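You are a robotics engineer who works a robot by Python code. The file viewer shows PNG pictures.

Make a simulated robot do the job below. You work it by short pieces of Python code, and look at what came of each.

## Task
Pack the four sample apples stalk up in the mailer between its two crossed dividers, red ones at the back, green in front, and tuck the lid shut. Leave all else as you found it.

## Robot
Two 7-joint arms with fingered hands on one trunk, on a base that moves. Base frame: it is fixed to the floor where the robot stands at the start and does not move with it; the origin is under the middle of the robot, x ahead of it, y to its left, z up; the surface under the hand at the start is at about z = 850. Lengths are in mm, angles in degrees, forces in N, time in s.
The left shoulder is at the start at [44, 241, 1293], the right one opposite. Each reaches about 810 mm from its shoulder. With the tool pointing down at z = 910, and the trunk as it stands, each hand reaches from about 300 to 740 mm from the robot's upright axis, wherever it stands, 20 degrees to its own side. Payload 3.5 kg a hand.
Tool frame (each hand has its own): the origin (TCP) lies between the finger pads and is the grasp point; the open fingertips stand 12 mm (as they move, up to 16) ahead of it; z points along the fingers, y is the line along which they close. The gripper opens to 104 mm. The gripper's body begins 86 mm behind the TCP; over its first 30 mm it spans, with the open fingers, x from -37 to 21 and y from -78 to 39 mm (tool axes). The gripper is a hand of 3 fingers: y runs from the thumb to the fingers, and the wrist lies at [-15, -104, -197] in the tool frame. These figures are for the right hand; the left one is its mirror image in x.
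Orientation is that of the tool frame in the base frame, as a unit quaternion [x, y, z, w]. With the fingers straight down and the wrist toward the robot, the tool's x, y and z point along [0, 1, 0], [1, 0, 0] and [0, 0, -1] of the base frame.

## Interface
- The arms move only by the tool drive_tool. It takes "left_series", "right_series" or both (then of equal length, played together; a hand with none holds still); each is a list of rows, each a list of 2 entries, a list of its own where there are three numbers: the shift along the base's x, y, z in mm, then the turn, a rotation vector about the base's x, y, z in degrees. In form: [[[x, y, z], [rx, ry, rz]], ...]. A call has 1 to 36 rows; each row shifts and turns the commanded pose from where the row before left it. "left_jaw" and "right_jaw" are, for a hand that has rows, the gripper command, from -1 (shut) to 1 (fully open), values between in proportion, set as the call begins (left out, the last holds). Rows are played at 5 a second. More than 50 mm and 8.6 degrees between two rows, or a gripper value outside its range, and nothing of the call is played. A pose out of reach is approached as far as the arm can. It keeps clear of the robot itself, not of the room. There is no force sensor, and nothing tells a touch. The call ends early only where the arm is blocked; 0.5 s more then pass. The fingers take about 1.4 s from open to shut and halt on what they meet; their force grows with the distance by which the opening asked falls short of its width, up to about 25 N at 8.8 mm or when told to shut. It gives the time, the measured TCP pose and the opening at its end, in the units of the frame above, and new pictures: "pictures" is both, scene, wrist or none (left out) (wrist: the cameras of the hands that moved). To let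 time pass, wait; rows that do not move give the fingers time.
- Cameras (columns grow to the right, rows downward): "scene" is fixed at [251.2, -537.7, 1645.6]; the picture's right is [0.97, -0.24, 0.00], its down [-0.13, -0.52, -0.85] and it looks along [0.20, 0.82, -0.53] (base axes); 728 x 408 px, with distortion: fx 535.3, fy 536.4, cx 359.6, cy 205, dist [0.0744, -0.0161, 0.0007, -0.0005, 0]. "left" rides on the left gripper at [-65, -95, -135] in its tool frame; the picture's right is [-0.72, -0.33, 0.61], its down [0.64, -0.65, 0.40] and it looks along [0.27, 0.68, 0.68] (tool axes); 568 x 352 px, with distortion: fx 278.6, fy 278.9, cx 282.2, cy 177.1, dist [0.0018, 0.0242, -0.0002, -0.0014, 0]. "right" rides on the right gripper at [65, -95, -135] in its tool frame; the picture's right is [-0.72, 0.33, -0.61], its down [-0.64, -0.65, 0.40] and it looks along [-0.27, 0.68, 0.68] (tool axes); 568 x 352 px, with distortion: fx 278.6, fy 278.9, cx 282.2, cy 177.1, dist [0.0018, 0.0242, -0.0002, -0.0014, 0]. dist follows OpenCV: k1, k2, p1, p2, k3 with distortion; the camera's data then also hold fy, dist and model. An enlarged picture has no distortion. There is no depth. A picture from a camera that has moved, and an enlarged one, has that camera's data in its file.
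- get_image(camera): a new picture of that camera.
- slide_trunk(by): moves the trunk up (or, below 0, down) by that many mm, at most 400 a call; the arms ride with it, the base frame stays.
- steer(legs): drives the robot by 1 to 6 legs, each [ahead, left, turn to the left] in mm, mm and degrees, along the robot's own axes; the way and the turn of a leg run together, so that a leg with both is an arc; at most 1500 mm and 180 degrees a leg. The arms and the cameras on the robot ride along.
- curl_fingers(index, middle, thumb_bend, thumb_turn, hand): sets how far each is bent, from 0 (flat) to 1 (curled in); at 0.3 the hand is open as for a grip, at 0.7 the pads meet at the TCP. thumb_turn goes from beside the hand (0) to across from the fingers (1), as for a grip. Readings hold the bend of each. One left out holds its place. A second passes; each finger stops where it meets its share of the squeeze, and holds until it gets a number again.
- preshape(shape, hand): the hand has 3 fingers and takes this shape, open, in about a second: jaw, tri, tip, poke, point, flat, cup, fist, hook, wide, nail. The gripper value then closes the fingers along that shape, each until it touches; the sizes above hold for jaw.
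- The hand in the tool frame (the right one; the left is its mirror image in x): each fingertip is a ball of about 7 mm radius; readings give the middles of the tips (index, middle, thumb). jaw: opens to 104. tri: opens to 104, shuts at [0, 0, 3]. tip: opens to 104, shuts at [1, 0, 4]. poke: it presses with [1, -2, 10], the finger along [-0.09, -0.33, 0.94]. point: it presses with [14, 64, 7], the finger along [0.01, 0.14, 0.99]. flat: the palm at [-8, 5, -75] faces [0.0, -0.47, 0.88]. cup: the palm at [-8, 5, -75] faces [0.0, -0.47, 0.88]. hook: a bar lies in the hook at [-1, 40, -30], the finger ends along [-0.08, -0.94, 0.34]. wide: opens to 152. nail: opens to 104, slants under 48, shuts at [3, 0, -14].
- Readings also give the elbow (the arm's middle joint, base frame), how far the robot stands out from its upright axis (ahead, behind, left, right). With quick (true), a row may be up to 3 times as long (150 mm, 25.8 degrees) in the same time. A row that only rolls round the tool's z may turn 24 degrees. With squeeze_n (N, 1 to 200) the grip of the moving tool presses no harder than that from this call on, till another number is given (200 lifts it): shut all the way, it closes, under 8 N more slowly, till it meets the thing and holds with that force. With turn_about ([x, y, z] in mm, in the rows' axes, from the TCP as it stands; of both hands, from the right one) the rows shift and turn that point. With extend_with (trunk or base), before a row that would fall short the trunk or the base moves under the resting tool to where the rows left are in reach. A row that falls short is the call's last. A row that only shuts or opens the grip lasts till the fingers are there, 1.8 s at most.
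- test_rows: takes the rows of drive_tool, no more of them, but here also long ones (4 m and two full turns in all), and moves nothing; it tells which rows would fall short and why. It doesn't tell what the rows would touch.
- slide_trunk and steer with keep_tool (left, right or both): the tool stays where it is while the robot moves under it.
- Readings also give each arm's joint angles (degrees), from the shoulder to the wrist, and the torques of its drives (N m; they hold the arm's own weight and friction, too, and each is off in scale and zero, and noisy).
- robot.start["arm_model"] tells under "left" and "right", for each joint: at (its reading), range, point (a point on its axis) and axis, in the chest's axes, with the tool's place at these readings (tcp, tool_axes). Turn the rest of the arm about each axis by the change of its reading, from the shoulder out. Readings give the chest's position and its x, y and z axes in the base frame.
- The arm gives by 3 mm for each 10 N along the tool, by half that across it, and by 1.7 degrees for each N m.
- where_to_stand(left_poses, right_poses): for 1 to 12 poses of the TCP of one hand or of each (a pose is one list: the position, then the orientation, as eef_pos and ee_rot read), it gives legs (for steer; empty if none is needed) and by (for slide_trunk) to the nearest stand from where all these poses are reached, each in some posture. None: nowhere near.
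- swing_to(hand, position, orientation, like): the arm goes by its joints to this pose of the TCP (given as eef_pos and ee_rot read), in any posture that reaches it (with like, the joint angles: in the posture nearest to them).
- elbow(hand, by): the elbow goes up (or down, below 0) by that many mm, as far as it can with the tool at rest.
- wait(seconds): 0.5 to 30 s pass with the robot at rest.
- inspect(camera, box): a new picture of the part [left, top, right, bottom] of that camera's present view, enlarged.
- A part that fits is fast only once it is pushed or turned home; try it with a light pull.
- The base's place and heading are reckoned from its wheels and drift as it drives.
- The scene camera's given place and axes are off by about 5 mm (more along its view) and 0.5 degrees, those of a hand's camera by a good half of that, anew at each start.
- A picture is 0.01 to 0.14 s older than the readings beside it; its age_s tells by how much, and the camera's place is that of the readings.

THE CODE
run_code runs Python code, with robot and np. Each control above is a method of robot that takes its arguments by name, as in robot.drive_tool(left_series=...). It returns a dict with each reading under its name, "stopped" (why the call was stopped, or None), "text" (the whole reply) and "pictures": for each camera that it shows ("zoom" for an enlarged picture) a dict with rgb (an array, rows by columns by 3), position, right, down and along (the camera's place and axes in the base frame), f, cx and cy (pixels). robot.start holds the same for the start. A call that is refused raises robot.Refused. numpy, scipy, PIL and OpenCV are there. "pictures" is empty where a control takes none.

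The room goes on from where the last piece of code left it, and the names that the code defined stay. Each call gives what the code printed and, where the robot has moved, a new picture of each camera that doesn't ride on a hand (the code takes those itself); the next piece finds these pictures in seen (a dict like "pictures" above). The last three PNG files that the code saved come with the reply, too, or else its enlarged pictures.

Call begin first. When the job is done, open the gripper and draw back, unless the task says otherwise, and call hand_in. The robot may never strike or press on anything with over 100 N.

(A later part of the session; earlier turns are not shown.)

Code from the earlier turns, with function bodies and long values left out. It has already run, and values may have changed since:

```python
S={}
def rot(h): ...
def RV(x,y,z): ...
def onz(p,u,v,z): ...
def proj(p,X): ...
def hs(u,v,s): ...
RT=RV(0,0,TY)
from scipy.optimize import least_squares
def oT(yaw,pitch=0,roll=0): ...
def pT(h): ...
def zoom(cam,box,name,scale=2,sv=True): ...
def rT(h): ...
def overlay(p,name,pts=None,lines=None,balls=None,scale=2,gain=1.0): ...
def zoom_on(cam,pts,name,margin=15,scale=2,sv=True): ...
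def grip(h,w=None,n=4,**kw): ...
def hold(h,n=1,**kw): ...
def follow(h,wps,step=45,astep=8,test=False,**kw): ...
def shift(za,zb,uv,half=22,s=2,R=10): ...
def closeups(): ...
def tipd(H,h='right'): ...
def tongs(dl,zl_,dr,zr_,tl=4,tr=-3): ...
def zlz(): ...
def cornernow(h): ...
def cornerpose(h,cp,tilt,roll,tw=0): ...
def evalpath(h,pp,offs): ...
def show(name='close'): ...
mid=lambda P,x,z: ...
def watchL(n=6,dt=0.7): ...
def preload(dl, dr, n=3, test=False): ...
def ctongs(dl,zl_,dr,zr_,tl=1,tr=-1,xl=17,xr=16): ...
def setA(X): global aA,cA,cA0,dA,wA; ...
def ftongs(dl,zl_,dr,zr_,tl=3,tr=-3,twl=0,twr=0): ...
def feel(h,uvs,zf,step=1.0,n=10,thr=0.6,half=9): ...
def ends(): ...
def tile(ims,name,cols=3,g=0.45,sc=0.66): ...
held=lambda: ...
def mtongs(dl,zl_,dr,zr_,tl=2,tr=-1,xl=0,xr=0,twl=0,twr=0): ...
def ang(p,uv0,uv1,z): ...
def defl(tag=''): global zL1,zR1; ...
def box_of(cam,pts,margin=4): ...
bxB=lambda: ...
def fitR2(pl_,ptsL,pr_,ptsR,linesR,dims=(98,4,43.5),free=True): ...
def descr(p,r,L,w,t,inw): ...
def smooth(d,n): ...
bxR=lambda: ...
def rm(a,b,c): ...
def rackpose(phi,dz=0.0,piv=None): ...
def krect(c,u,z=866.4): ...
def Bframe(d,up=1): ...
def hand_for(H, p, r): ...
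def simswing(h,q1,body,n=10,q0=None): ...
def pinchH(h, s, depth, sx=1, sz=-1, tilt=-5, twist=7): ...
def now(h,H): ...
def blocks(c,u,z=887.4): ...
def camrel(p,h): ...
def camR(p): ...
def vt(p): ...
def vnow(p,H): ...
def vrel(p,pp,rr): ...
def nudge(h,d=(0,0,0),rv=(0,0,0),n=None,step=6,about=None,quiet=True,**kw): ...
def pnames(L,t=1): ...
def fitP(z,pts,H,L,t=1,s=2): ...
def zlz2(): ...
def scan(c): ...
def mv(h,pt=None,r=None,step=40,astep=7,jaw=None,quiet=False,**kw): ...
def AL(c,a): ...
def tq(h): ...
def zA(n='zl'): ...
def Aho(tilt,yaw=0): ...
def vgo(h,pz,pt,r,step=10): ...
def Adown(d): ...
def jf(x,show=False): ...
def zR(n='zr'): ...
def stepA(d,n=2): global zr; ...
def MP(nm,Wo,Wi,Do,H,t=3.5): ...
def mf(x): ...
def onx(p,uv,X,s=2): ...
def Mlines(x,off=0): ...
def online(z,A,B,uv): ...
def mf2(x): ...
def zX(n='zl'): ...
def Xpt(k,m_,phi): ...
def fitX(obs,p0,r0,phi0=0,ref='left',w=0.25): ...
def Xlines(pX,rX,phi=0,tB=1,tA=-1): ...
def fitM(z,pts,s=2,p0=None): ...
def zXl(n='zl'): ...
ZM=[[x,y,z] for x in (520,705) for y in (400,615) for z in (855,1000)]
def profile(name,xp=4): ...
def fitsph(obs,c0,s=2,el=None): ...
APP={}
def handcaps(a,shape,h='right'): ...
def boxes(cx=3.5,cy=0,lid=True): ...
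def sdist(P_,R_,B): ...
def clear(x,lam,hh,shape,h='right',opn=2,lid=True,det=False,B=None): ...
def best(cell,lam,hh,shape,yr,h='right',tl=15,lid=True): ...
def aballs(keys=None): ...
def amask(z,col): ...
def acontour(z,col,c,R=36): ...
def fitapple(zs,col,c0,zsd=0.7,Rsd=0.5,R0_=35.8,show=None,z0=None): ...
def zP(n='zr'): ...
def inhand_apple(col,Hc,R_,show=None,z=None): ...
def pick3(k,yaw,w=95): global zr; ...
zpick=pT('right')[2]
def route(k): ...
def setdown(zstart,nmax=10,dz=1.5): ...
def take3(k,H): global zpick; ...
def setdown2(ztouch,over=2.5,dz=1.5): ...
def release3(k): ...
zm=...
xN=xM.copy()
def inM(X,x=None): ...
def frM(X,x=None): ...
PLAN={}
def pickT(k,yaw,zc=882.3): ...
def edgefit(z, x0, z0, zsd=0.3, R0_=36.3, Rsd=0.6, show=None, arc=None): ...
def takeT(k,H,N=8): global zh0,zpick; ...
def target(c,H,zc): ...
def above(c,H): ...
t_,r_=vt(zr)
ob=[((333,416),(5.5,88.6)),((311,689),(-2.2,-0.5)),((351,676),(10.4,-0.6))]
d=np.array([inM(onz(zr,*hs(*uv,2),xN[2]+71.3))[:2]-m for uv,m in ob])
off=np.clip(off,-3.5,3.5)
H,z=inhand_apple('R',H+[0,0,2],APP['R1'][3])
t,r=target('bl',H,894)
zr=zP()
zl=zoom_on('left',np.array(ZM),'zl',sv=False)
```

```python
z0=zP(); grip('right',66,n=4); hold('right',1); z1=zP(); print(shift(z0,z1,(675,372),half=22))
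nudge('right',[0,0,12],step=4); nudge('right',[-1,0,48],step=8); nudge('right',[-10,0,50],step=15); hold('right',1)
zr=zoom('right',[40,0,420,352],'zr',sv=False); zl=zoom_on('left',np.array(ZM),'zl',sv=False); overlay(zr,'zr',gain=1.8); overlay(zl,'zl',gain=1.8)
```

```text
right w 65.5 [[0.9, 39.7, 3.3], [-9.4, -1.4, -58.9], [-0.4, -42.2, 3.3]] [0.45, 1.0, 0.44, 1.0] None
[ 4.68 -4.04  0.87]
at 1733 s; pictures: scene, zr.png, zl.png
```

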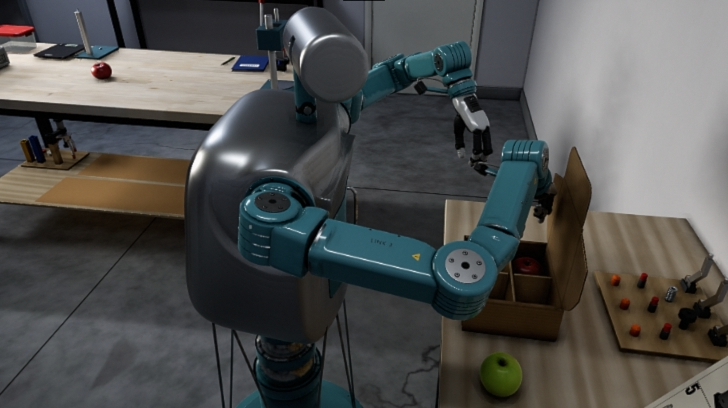

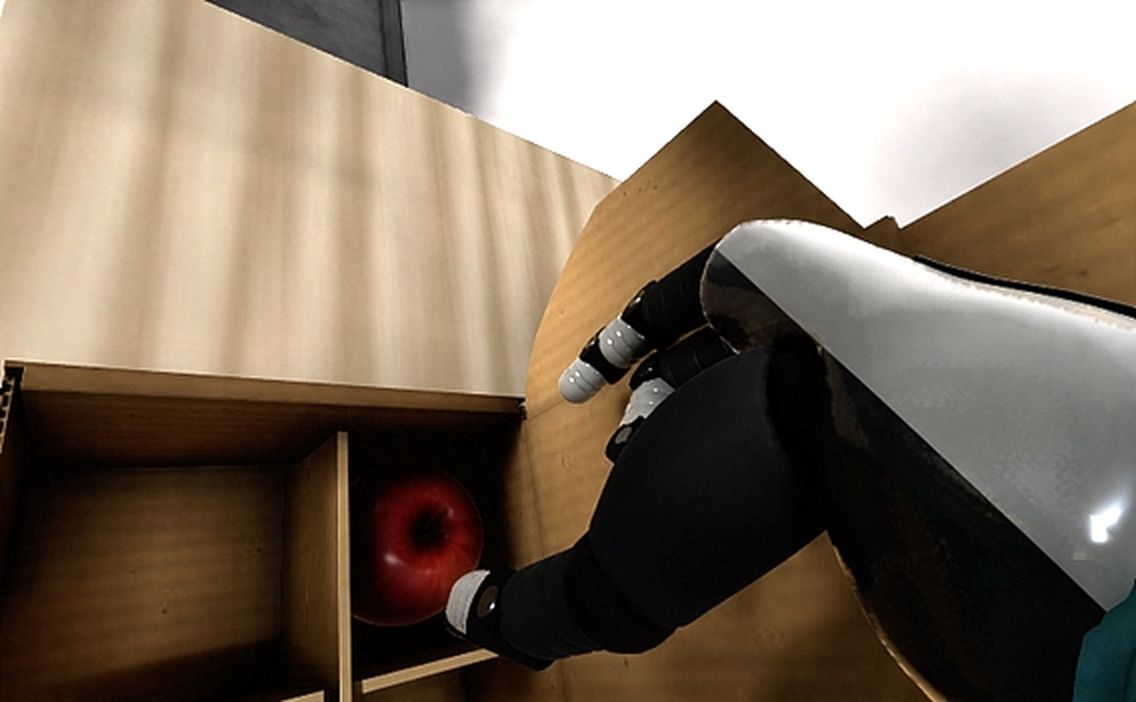

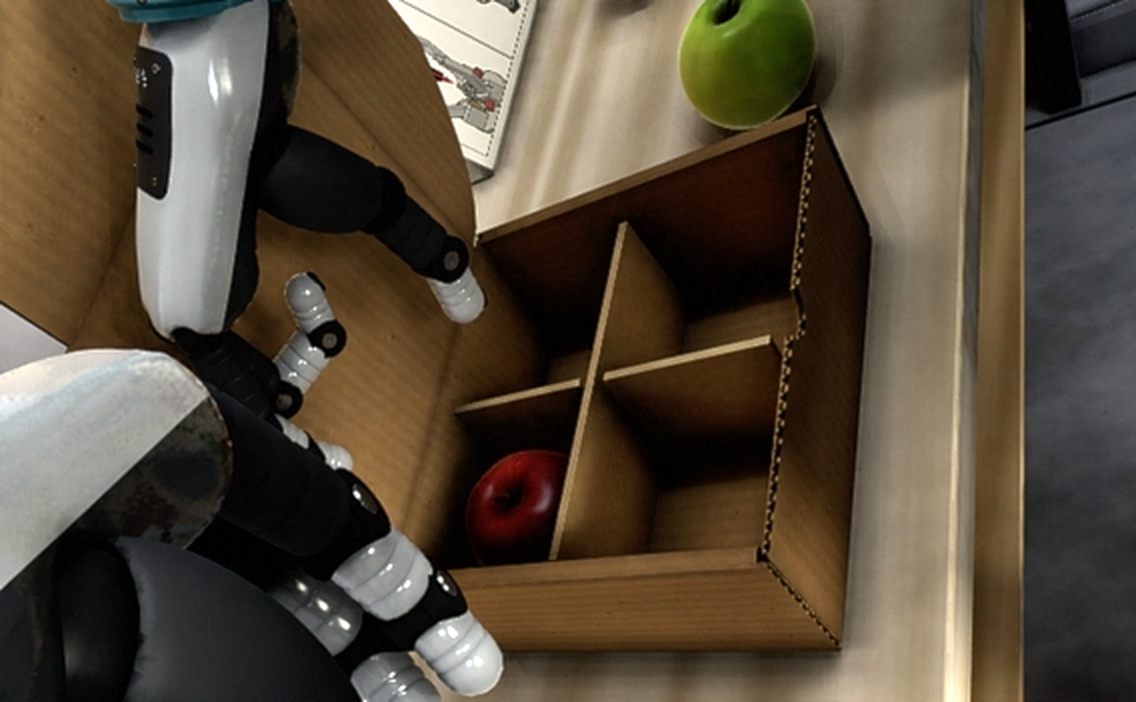

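```python
OFF={'bl':off}
def survey(c):
    t,r=target(c,[0,0,18],975); mv('right',t+[-2,0,0],r,step=20); hold('right',2)
    z=zoom('right',[40,0,420,352],'zr',sv=False); X=[frM([5.5,88.6,71.3]),frM([3.3,-91.1,71.3]),frM([-76.6,-1,71.3]),frM([84,-0.8,71.3]),frM([-2.2,-0.5,71.3]),frM([10.4,-0.6,71.3])]
    overlay(z,'zr',pts=np.array(X),gain=1.8); return z
zs_=survey('br')
```

```text
right T [658.7 457.  993.7] ypr [52.2  0.1 -0.2] w 65.6 q [86, 30, -67, 98, 72, -72, 13] elb [ 466.  135. 1111.] stop None
at 1735 s; pictures: scene, zr.png
```

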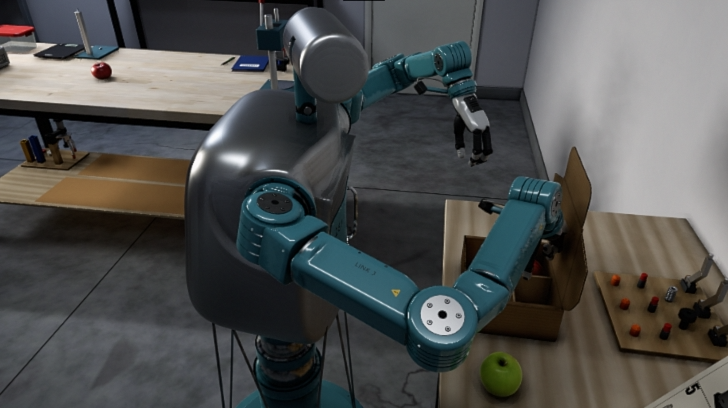

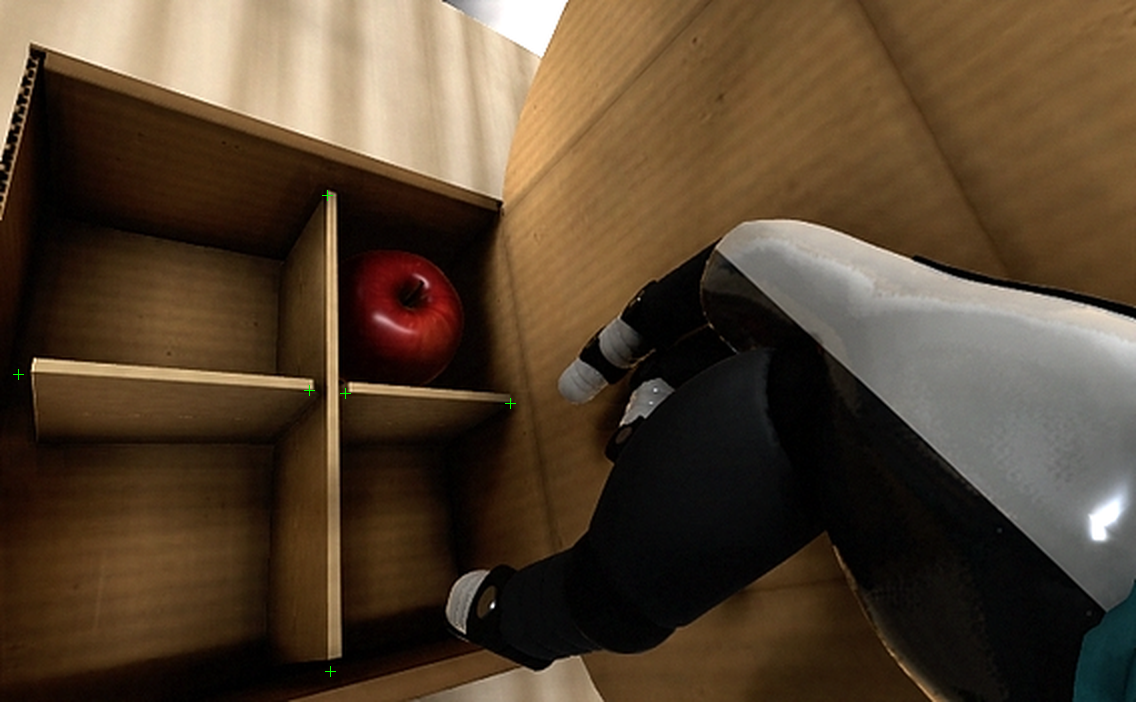

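```python
def fitcross(z,uvs,p0=None):
    m=dict(Al=(0,91,0),Ar=(0,-91,0),Bf=(-81,0,0),Bb=(81,0,0),s1=(-6.3,0,0),s2=(6.3,0,0))
    def f(x):
        o=[]
        for k,uv in uvs.items():
            a=x[3]+(x[4] if k[0]=='A' else 0); o.append(proj(z,frM(x[:3]+RV(0,0,a).apply(m[k])))[0]-hs(*uv,2))
        return np.r_[np.concatenate(o),0.1*x[3:5],0.3*(x[2]-70)]
    s=least_squares(f,[4,0,70,0,0]); print('cross',s.x.round(1),'rms',np.std(s.fun).round(2)); return s.x
xc=fitcross(zs_,dict(Al=(332,192),Ar=(335,658),Bf=(33,365),Bb=(510,398),s1=(313,384),s2=(349,387)))
xc0=fitcross(zm,dict(Al=(551,144),Ar=(668,538),Bf=(387,321),Bb=(755,330),s1=(590,325),s2=(618,326)))
for k,uv in dict(flot=(31,42),blot=(501,200)).items(): print(k,inM(onz(zs_,*hs(*uv,2),xN[2]+82.4+xc[2]-xc0[2])).round(1))
```

```text
cross [ 6.6  3.3 68.1  0.  -0.8] rms 0.45
cross [ 5.5  0.4 69.1  0.1 -0.9] rms 0.4
flot [-88.3 108.9  81.4]
blot [ 89.7 108.6  81.4]
at 1735 s; pictures: none, as the robot has not moved
```

```python
xN[:3]+=[0.7,3.3,-0.7]
for c in PLAN: PLAN[c]=PLAN[c]+[0.4,0.5,0]
def toapple(k,yaw):
    p=pT('right'); a=APP[k]
    follow('right',[([min(p[0],635),min(p[1],430),1005],oT(yaw)),([630,300,1005],oT(yaw)),([a[0],a[1],1000],oT(yaw))],step=30,astep=5)
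    grip('right',92,n=3); mv('right',[a[0],a[1],960],oT(yaw),step=20)
APP['R2'][:2]+=[-3,-2]
toapple('R2',52); H=pickT('R2',52)
```

```text
right T [685.6  91.2 998.8] ypr [52.2  0.4  0.1] w 65.6 q [79, 60, -51, 69, 100, -81, -47] elb [ 360.    9. 1129.] stop None
right w 93.7 [[0.1, 53.3, 4.1], [-9.1, -4.5, -47.9], [-0.4, -54.1, 3.2]] [0.34, 0.93, 0.35, 0.98] None
right T [689.   94.5 958.5] ypr [52.2 -0.  -0.2] w 93.7 q [76, 61, -54, 70, 101, -75, -49] elb [ 360.    8. 1116.] stop None
apple R [685.5  92.9 882.3  35.1] inliers 190 of 191
apple R [685.2  93.7 882.3  35.2] inliers 160 of 200
apple R [685.1  93.8 882.3  35.2] inliers 138 of 176
in tool [-0.3 -1.4 17.3] [685.7  95.1 899.6]
at 1744 s; pictures: scene, ap0.png
```

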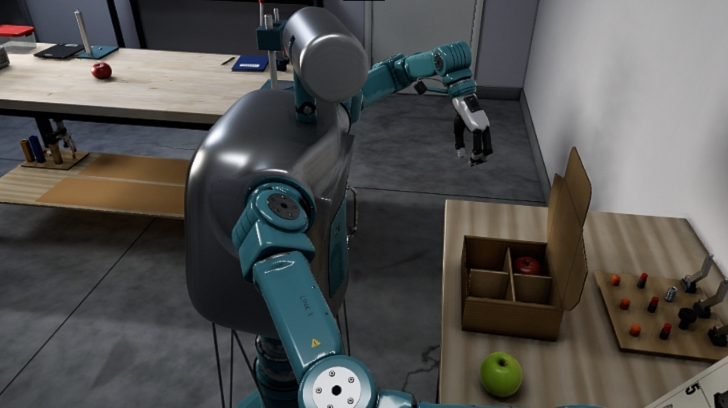

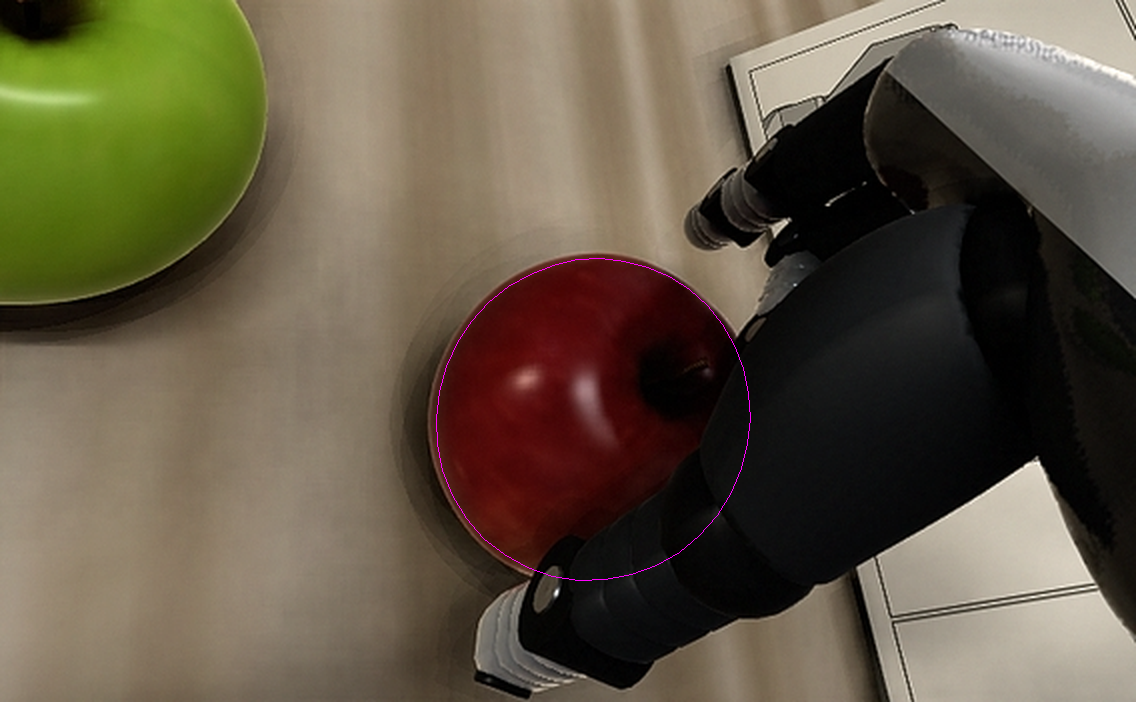

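```python
def trim(H,want=(0,0,16.5)):
    d=rT('right').apply(np.array(H)-want); nudge('right',d,n=1); hold('right',1); return np.array(want,float)
H=trim(H); H=takeT('R2',H)
```

```text
right w 63.5 [[-0.7, 36.6, 3.4], [-9.0, -3.3, -58.4], [-0.1, -39.2, 3.0]] [0.46, 1.0, 0.45, 1.0] None
apple R [685.9  95.  880.4  35.2] inliers 142 of 183
   in tool [ 1.1  2.4 17.9] w 63.5 [-0.7, 36.6, 3.4] [-0.1, -39.2, 3.0]
apple R [687.2  95.3 888.7  35.2] inliers 143 of 182
   in tool [ 0.9  2.9 18.7] w 63.4 [0.4, 37.7, 3.8] [-0.1, -39.2, 3.0]
apple R [686.3  95.2 889.3  35.2] inliers 141 of 181
   in tool [ 1.6  2.1 18.1] w 60.7 [0.4, 37.0, 4.7] [0.9, -39.4, 2.9]
shift [ 0.72 -2.97  0.94] [-1.09 -0.26  0.95] [-0.31  0.87  0.95]
at 1751 s; pictures: scene, ap0.png
```

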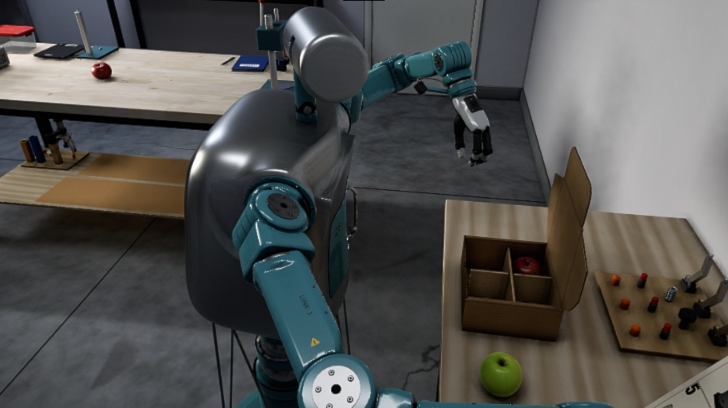

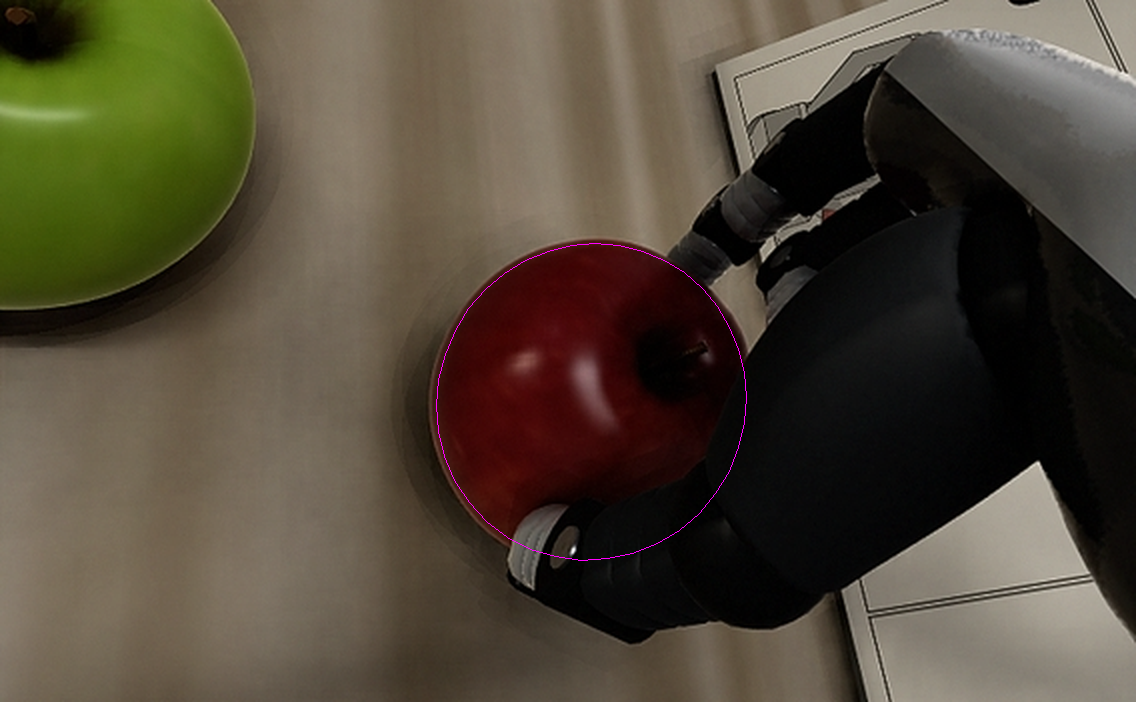

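```python
def carry(c):
    p=pT('right'); t,r=target(c,[0,0,18],985)
    follow('right',[([p[0],p[1],985],rot('right')),([min(p[0],640),max(290,p[1]),1005],r),([min(t[0],640),min(t[1],430),1005],r),([t[0]-3,t[1],t[2]],r)],step=24,astep=4)
    hold('right',1); z=zP(); sh=shift(zh0,z,(675,365),half=22); print('creep',sh,S['right_gripper_width'])
    if S['right_gripper_width']<54: raise RuntimeError('lost')
    t,r=target(c,[0,0,18],955); vgo('right',z,t,r,step=9); hold('right',1); z=zP()
    t[2]=zpick+11; vgo('right',z,t,r,step=9); hold('right',1)
    zr=zP(); zl=zoom_on('left',np.array(ZM),'zl',sv=False); print(inM(vt(zr)[0]),inM(t),S['right_gripper_width'],shift(zh0,zr,(675,365),half=22))
    overlay(zr,'zr',gain=1.8); overlay(zl,'zl',gain=1.8); return zr
zr=carry('br')
```

```text
right T [ 661.   459.1 1002.4] ypr [52.2  0.1 -0.1] w 61.4 q [86, 29, -66, 97, 72, -72, 13] elb [ 470.  139. 1115.] stop None
creep [-1.5  -0.11  0.48] 61.4
[ 46.36 -48.78  56.9 ] [ 46.37 -48.63  55.51] 61.1 [-1.8  -0.43  0.45]
at 1760 s; pictures: scene, zr.png, zl.png
```

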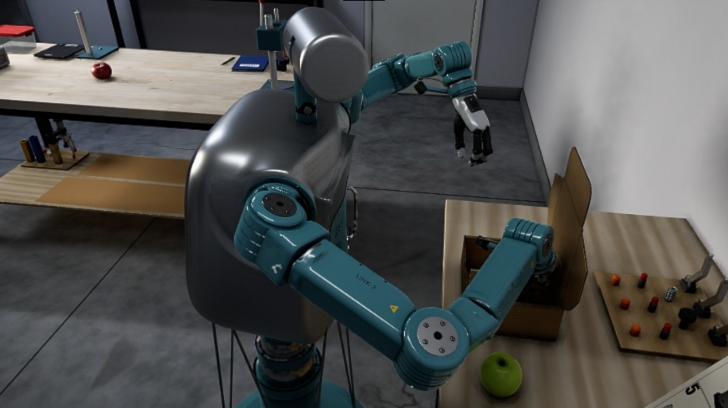

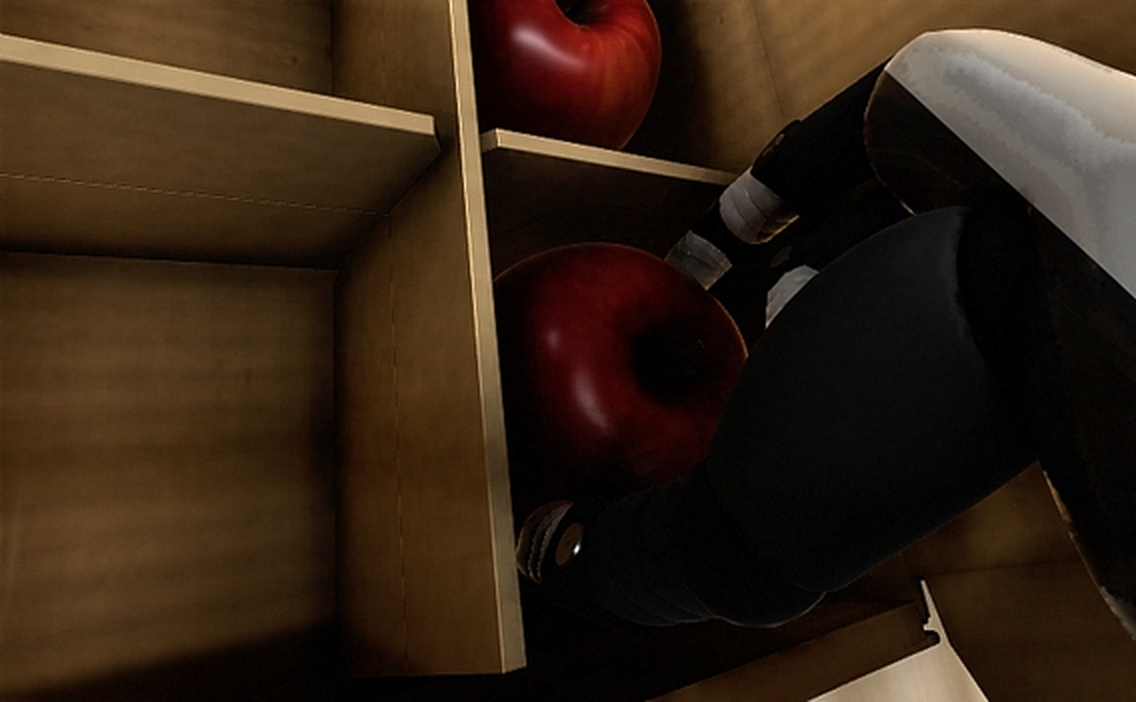

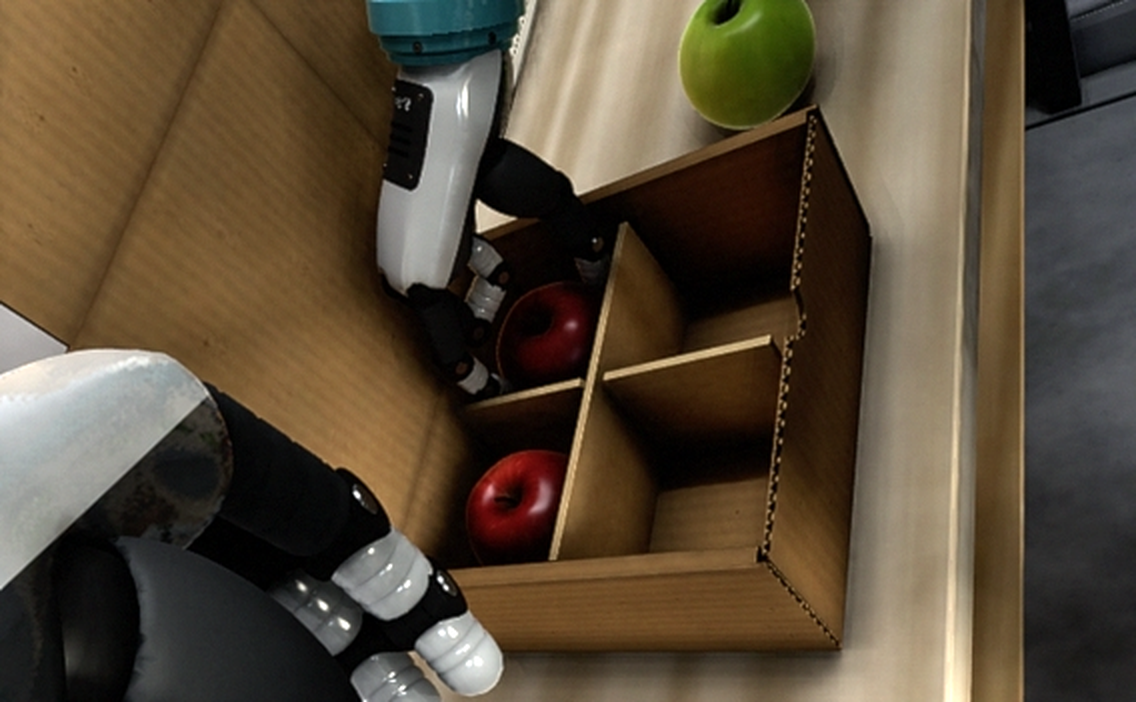

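```python
def finish(zr):
    nudge('right',[0,0,zpick+6.5-vt(zr)[0][2]],step=3); hold('right',1); t0=tq('right')
    for i in range(3):
        nudge('right',[0,0,-1.1],n=1); hold('right',1); t=tq('right')-t0; print(i,pT('right')[2].round(1),t[[0,1,3,5]].round(2))
        if t[0]<-1.0: break
    z0=zP(); grip('right',66,n=4); hold('right',1); z1=zP(); print(inM(vt(z1)[0]),shift(z0,z1,(675,365),half=22))
    nudge('right',[0,0,12],step=4); nudge('right',[-1,0,48],step=8); nudge('right',[-10,0,45],step=15); hold('right',1)
    zr=zoom('right',[40,0,420,352],'zr',sv=False); zl=zoom_on('left',np.array(ZM),'zl',sv=False); overlay(zr,'zr',gain=1.8); overlay(zl,'zl',gain=1.8); return zr
zr=finish(zr)
```

```text
0 905.2 [ 0.02  0.37 -0.5  -0.07]
1 904.5 [-1.69 -0.31 -0.7  -0.43]
right w 65.6 [[-1.0, 40.1, 3.5], [-8.9, -4.6, -49.3], [0.0, -41.2, 2.9]] [0.45, 0.94, 0.44, 1.0] None
[ 45.33 -49.21  48.17] [ 2.35 -0.78  0.8 ]
at 1769 s; pictures: scene, zr.png, zl.png
```

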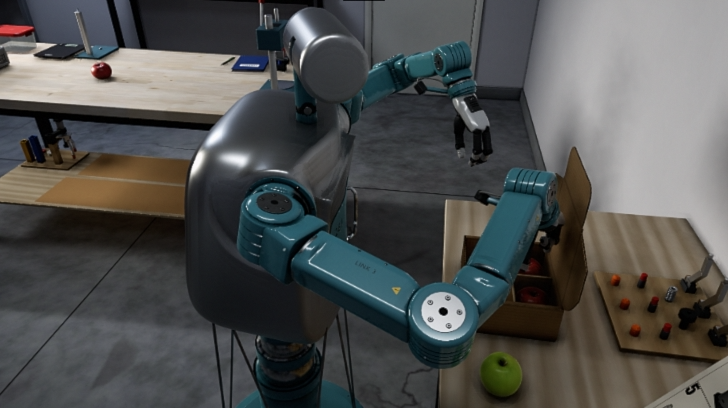

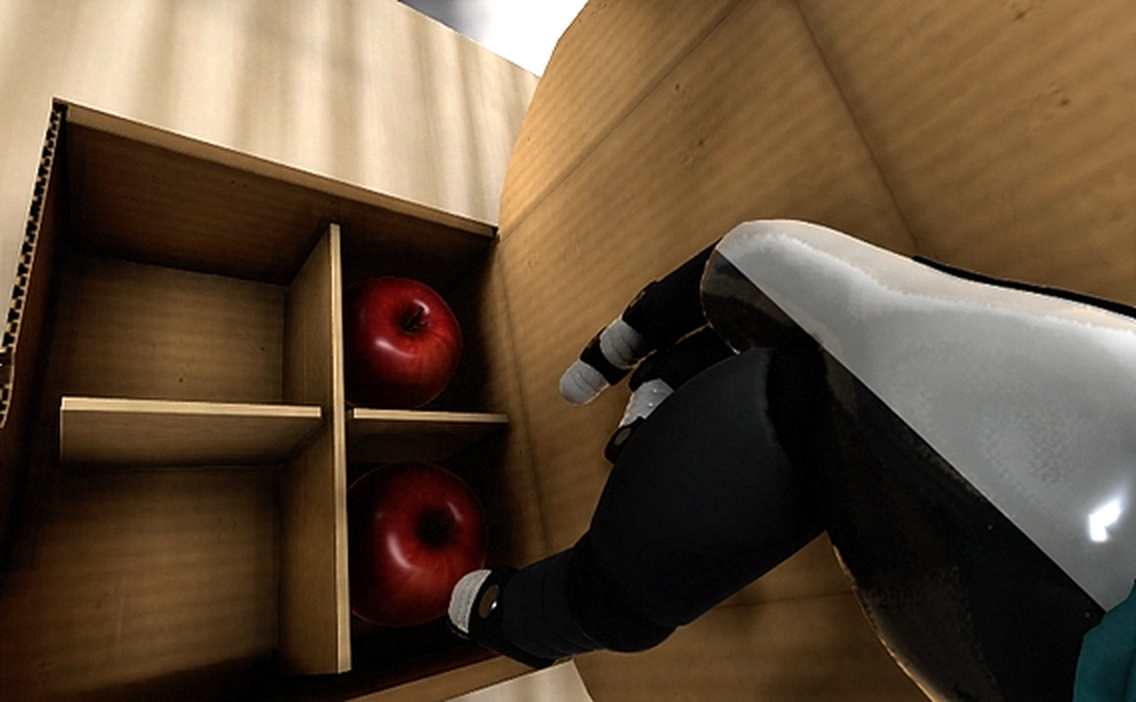

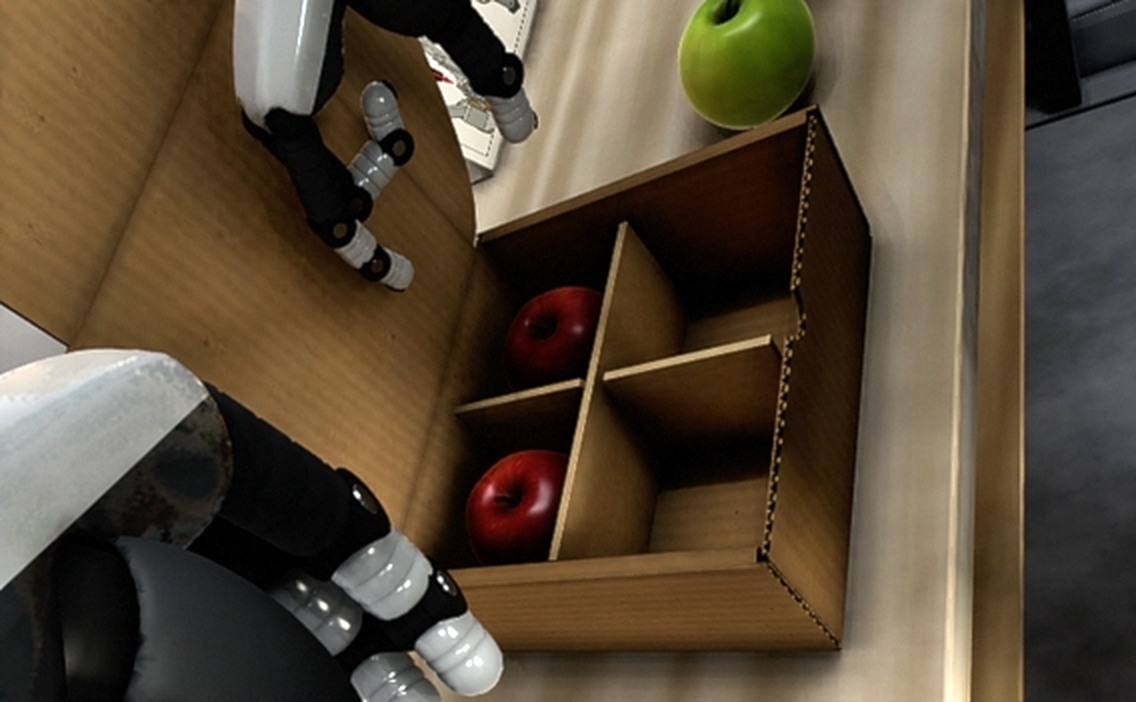

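```python
zs_=survey('fl')
X=[frM([*(np.r_[5,0.2]+m),68.8]) for m in ((1.3,91),(-1.3,-91),(-81,0),(81,0),(-6.3,0),(6.3,0))]; overlay(zs_,'zs',pts=np.array(X),lines=Mlines(xN),gain=1.6)
APP['G1'][:2]+=[-3,-2]
follow('right',[([600,430,1005],oT(45)),([APP['G1'][0],APP['G1'][1],1000],oT(45))],step=30,astep=5); grip('right',92,n=3); mv('right',[*APP['G1'][:2],960],oT(45),step=20)
H=pickT('G1',45)
```

```text
right T [578.5 555.8 993.1] ypr [45.3  0.1 -0.1] w 65.8 q [87, 16, -72, 109, 58, -80, 44] elb [ 491.  203. 1113.] stop None
right T [ 591.6  275.8 1000.1] ypr [45.  -0.1  0.2] w 65.8 q [79, 65, -58, 120, 84, -68, 8] elb [ 338.   -3. 1126.] stop None
right w 92.0 [[-0.9, 53.0, 3.4], [-8.5, -3.7, -47.7], [-0.9, -54.5, 2.7]] [0.34, 0.93, 0.35, 0.98] None
right T [590.9 273.3 959.5] ypr [45.   0.2 -0.1] w 92.0 q [73, 66, -61, 120, 80, -62, 6] elb [ 332.   -6. 1114.] stop None
apple G [592.  274.3 882.3  35.4] inliers 186 of 193
apple G [591.8 273.2 882.3  35.6] inliers 166 of 206
apple G [592.7 274.  882.3  35.9] inliers 143 of 189
in tool [-0.2  0.9 17.8] [591.9 273.5 900.1]
at 1780 s; pictures: scene, zr.png, zs.png, ap0.png
```

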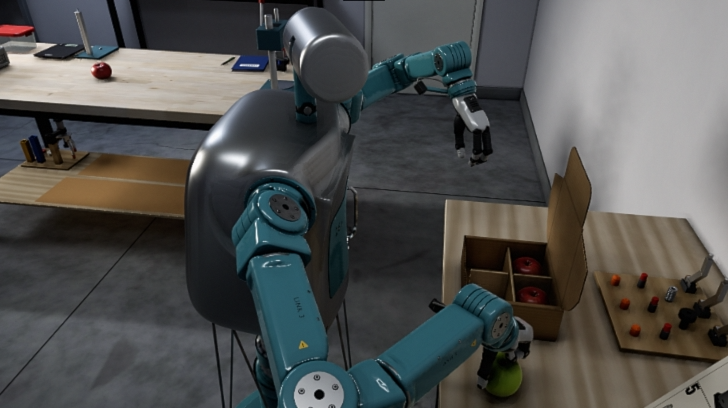

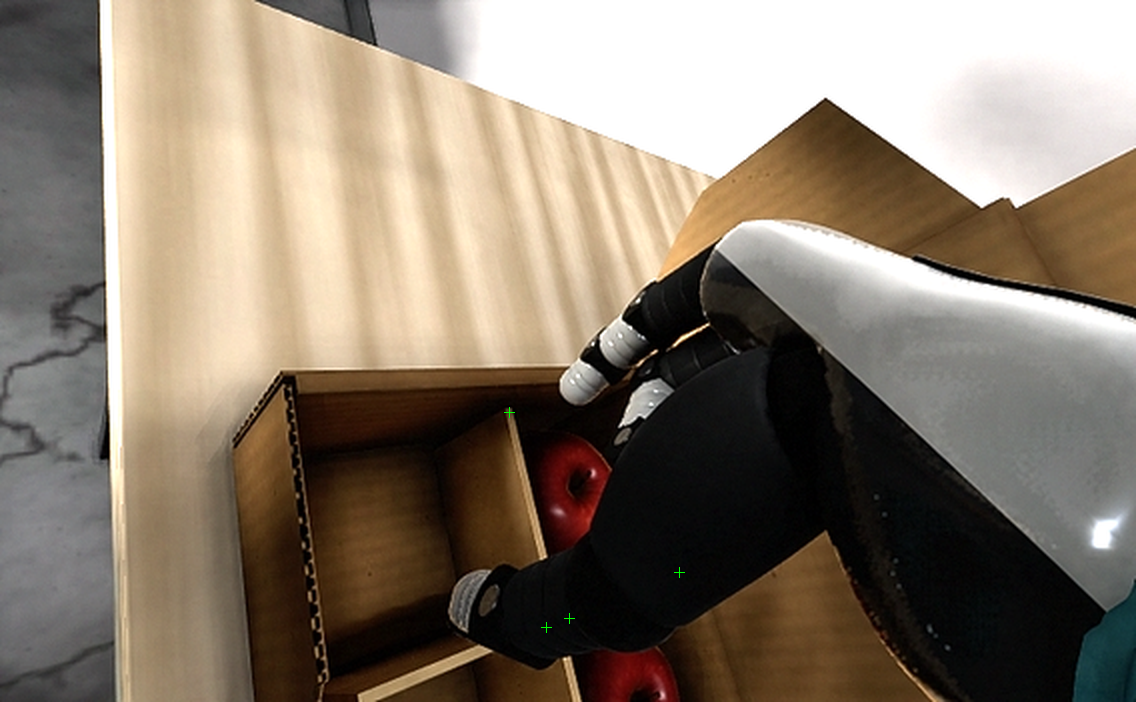

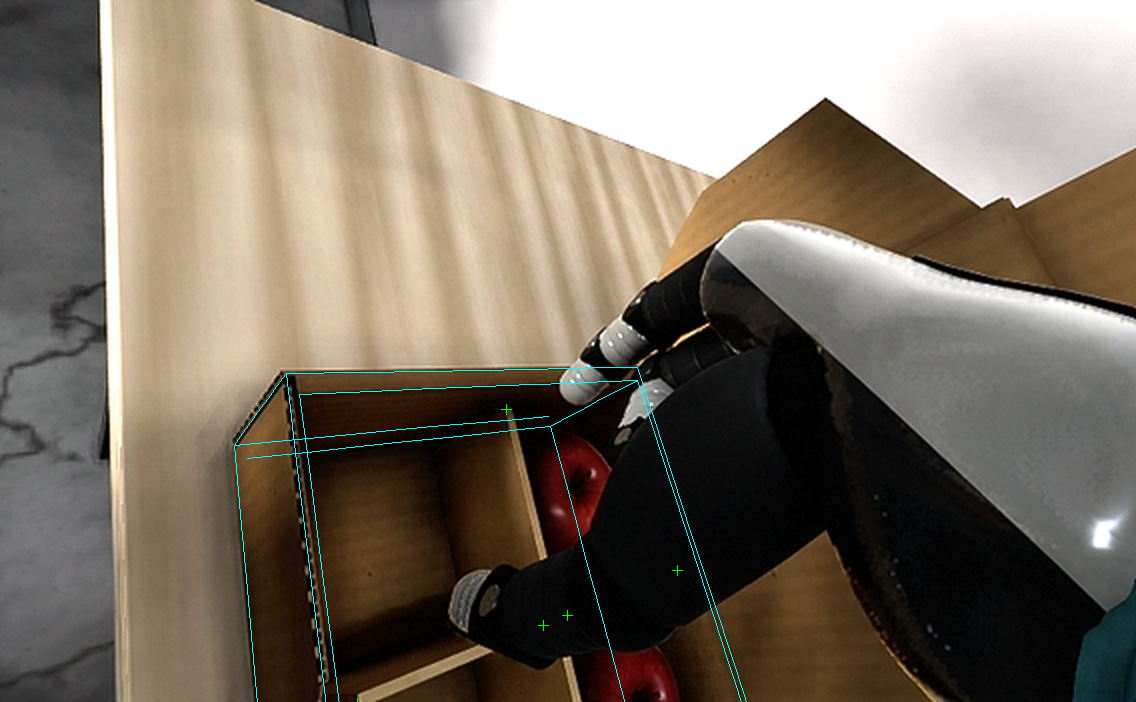

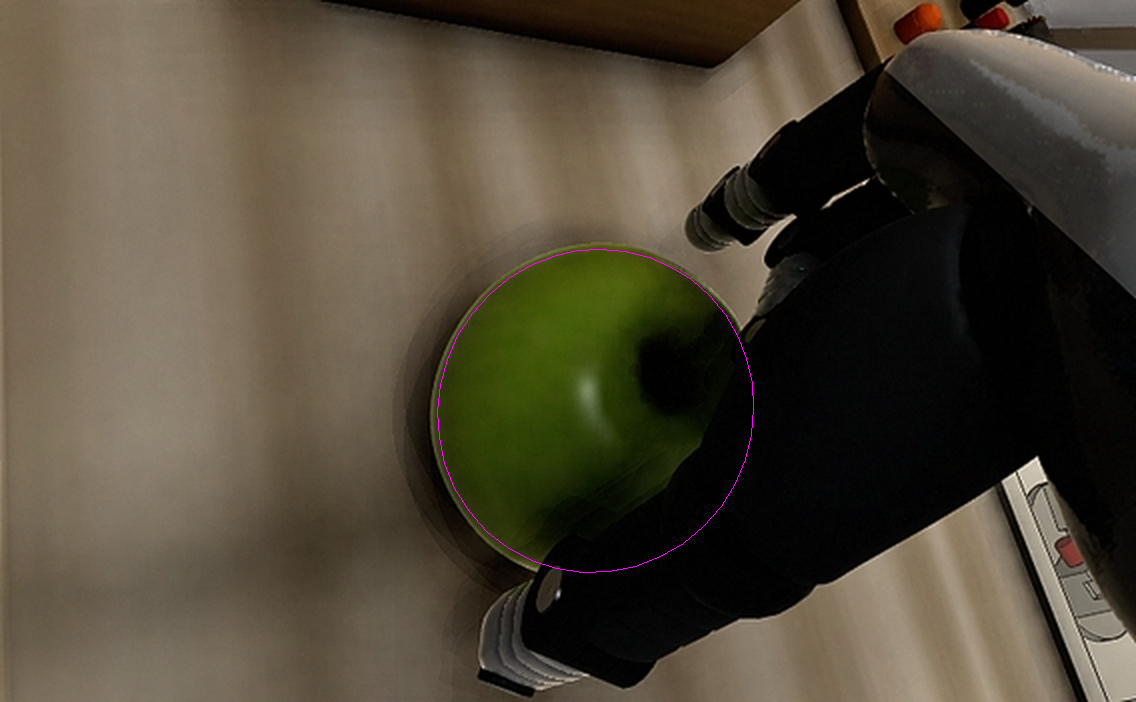

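```python
H=trim(H,(0,0,16)); H=takeT('G1',H)
```

```text
right w 64.5 [[0.1, 36.1, 3.9], [-9.2, -3.0, -59.2], [0.2, -43.0, 2.9]] [0.47, 1.0, 0.43, 1.0] None
apple G [592.9 274.9 882.3  35.9] inliers 142 of 184
   in tool [-0.6  0.7 15.8] w 64.5 [0.1, 36.1, 3.9] [0.2, -43.0, 2.9]
apple G [592.3 274.1 891.2  35.9] inliers 143 of 190
   in tool [-0.6  0.6 15.9] w 64.5 [0.1, 36.1, 3.9] [0.2, -43.0, 2.9]
apple G [592.2 274.2 891.2  35.9] inliers 141 of 191
   in tool [-0.6  0.5 15.9] w 64.5 [0.1, 36.1, 3.9] [0.2, -43.0, 2.9]
shift [ 0.6  -2.2   0.95] [-0.92 -0.    0.99] [-0.07 -0.01  0.99]
at 1787 s; pictures: scene, ap0.png
```

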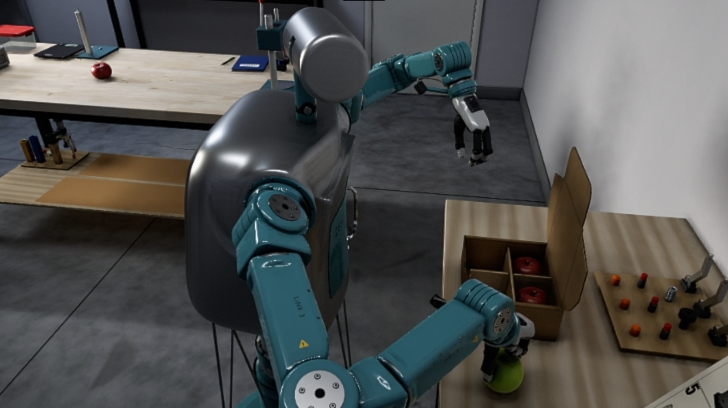

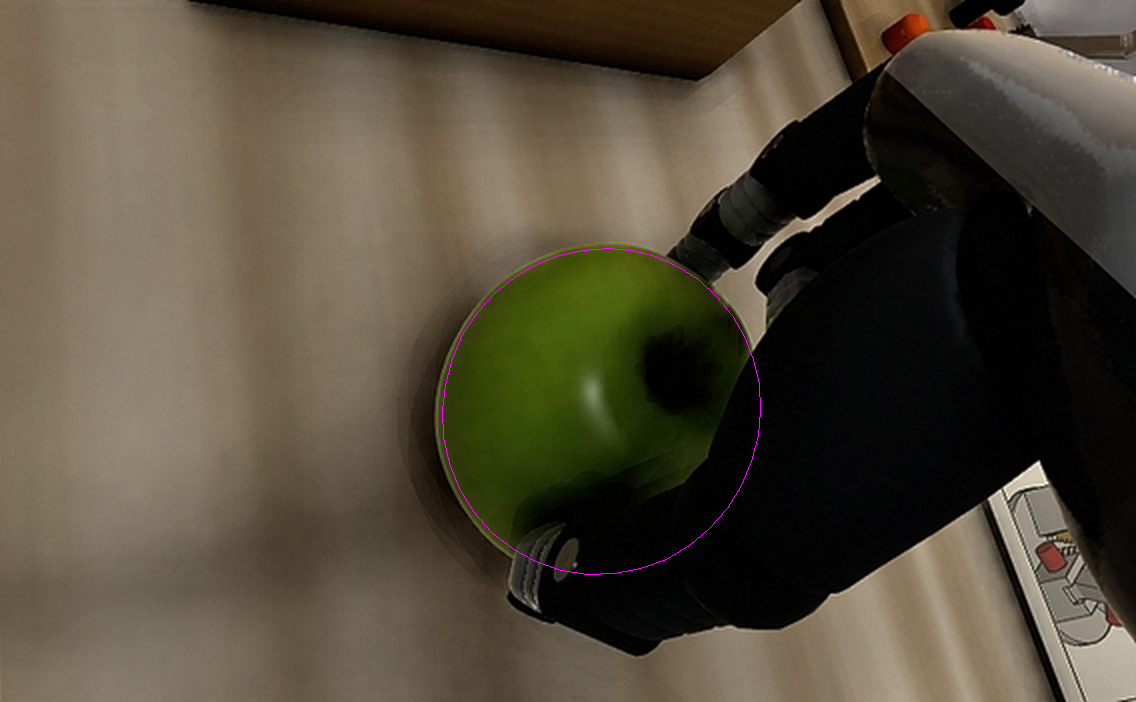

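```python
zr=carry('fl')
```

```text
right T [ 577.6  558.1 1003.9] ypr [45.  -0.2  0.3] w 64.2 q [88, 15, -71, 109, 59, -82, 44] elb [ 494.  207. 1114.] stop None
creep [-10.   -10.     0.86] 64.2
[-36.57  50.63  56.28] [-37.27  49.84  55.22] 64.1 [-6.99 -6.28  0.88]
at 1795 s; pictures: scene, zr.png, zl.png
```

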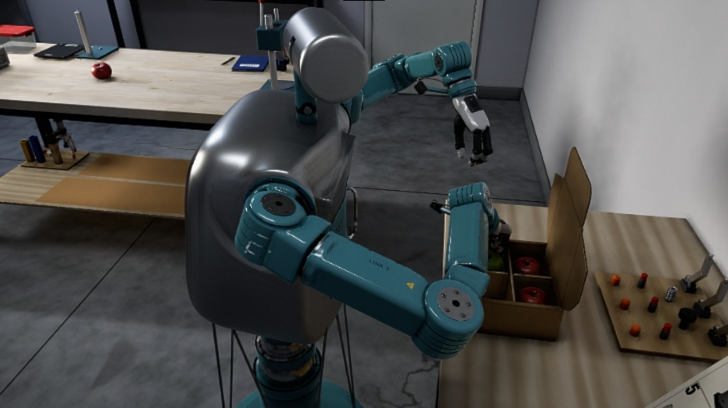

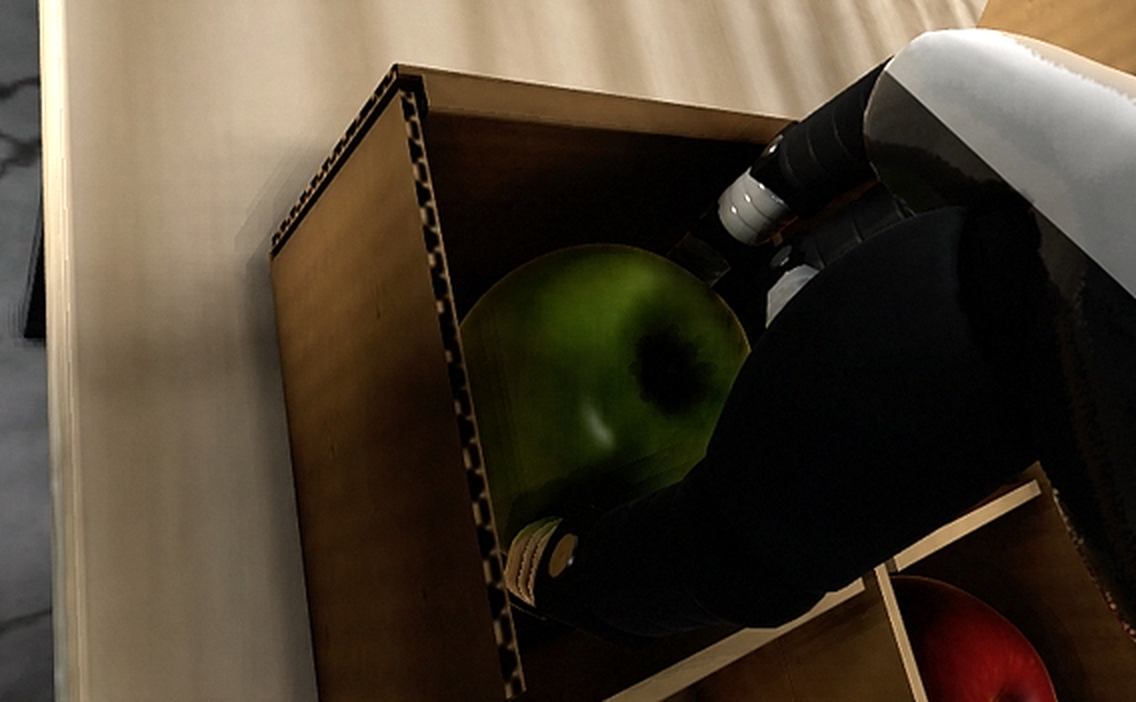

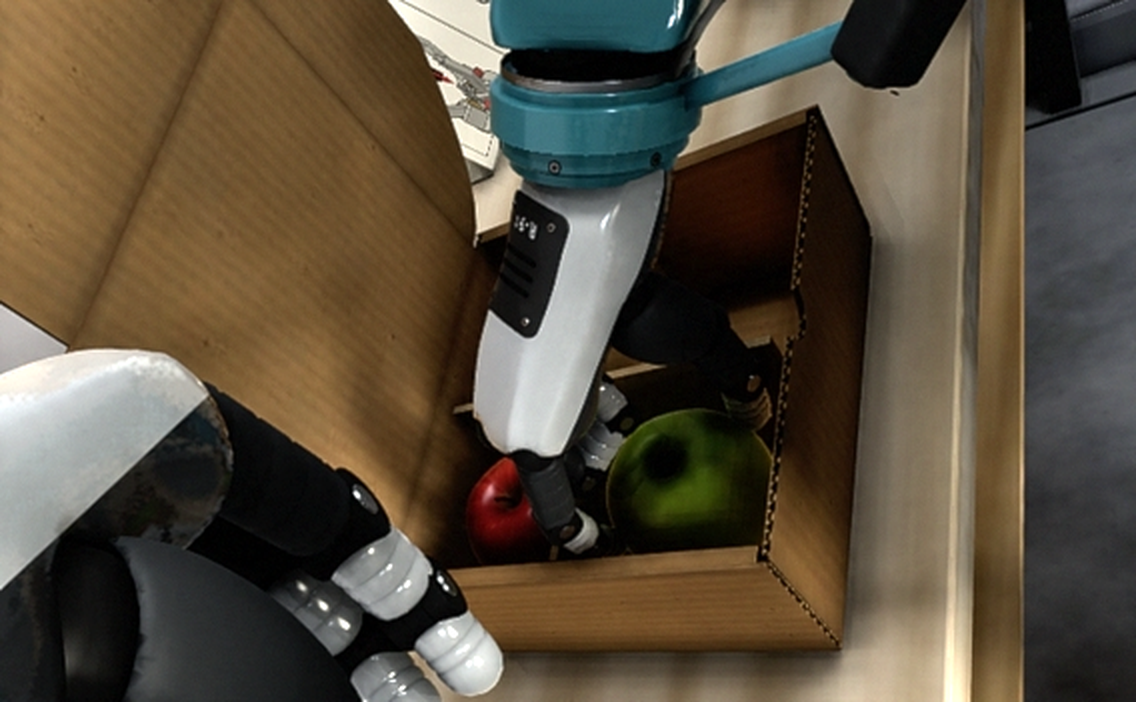

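```python
def finish(zr,w=66):
    nudge('right',[0,0,zpick+6.5-vt(zr)[0][2]],step=3); hold('right',1); t0=tq('right')
    for i in range(4):
        nudge('right',[0,0,-1.1],n=1); hold('right',1); t=tq('right')-t0; print(i,pT('right')[2].round(1),t[[0,1,3,5]].round(2))
        if t[0]<-0.9: break
    z0=zP(); grip('right',w,n=4); hold('right',1); z1=zP(); print(inM(vt(z1)[0]),shift(z0,z1,(675,365),half=22))
    nudge('right',[0,0,12],step=4); nudge('right',[0,0,48],step=8); nudge('right',[0,0,45],step=15); hold('right',1)
    zr=zoom('right',[40,0,420,352],'zr',sv=False); zl=zoom_on('left',np.array(ZM),'zl',sv=False); overlay(zr,'zr',gain=1.8); overlay(zl,'zl',gain=1.8); return zr
zr=finish(zr,70)
```

```text
0 904.3 [-0.7  -0.1   0.07  0.03]
1 901.8 [ 0.02 -0.01  0.13 -0.06]
2 901.6 [-0.58 -0.4   0.16 -0.12]
3 902.4 [-1.12 -0.18  0.12 -0.24]
right w 71.1 [[0.2, 41.1, 3.5], [-9.0, -2.8, -49.6], [-0.2, -43.3, 3.1]] [0.43, 0.94, 0.42, 1.0] None
[-36.31  50.2   46.36] [ 2.39 -2.86  0.88]
at 1805 s; pictures: scene, zr.png, zl.png
```

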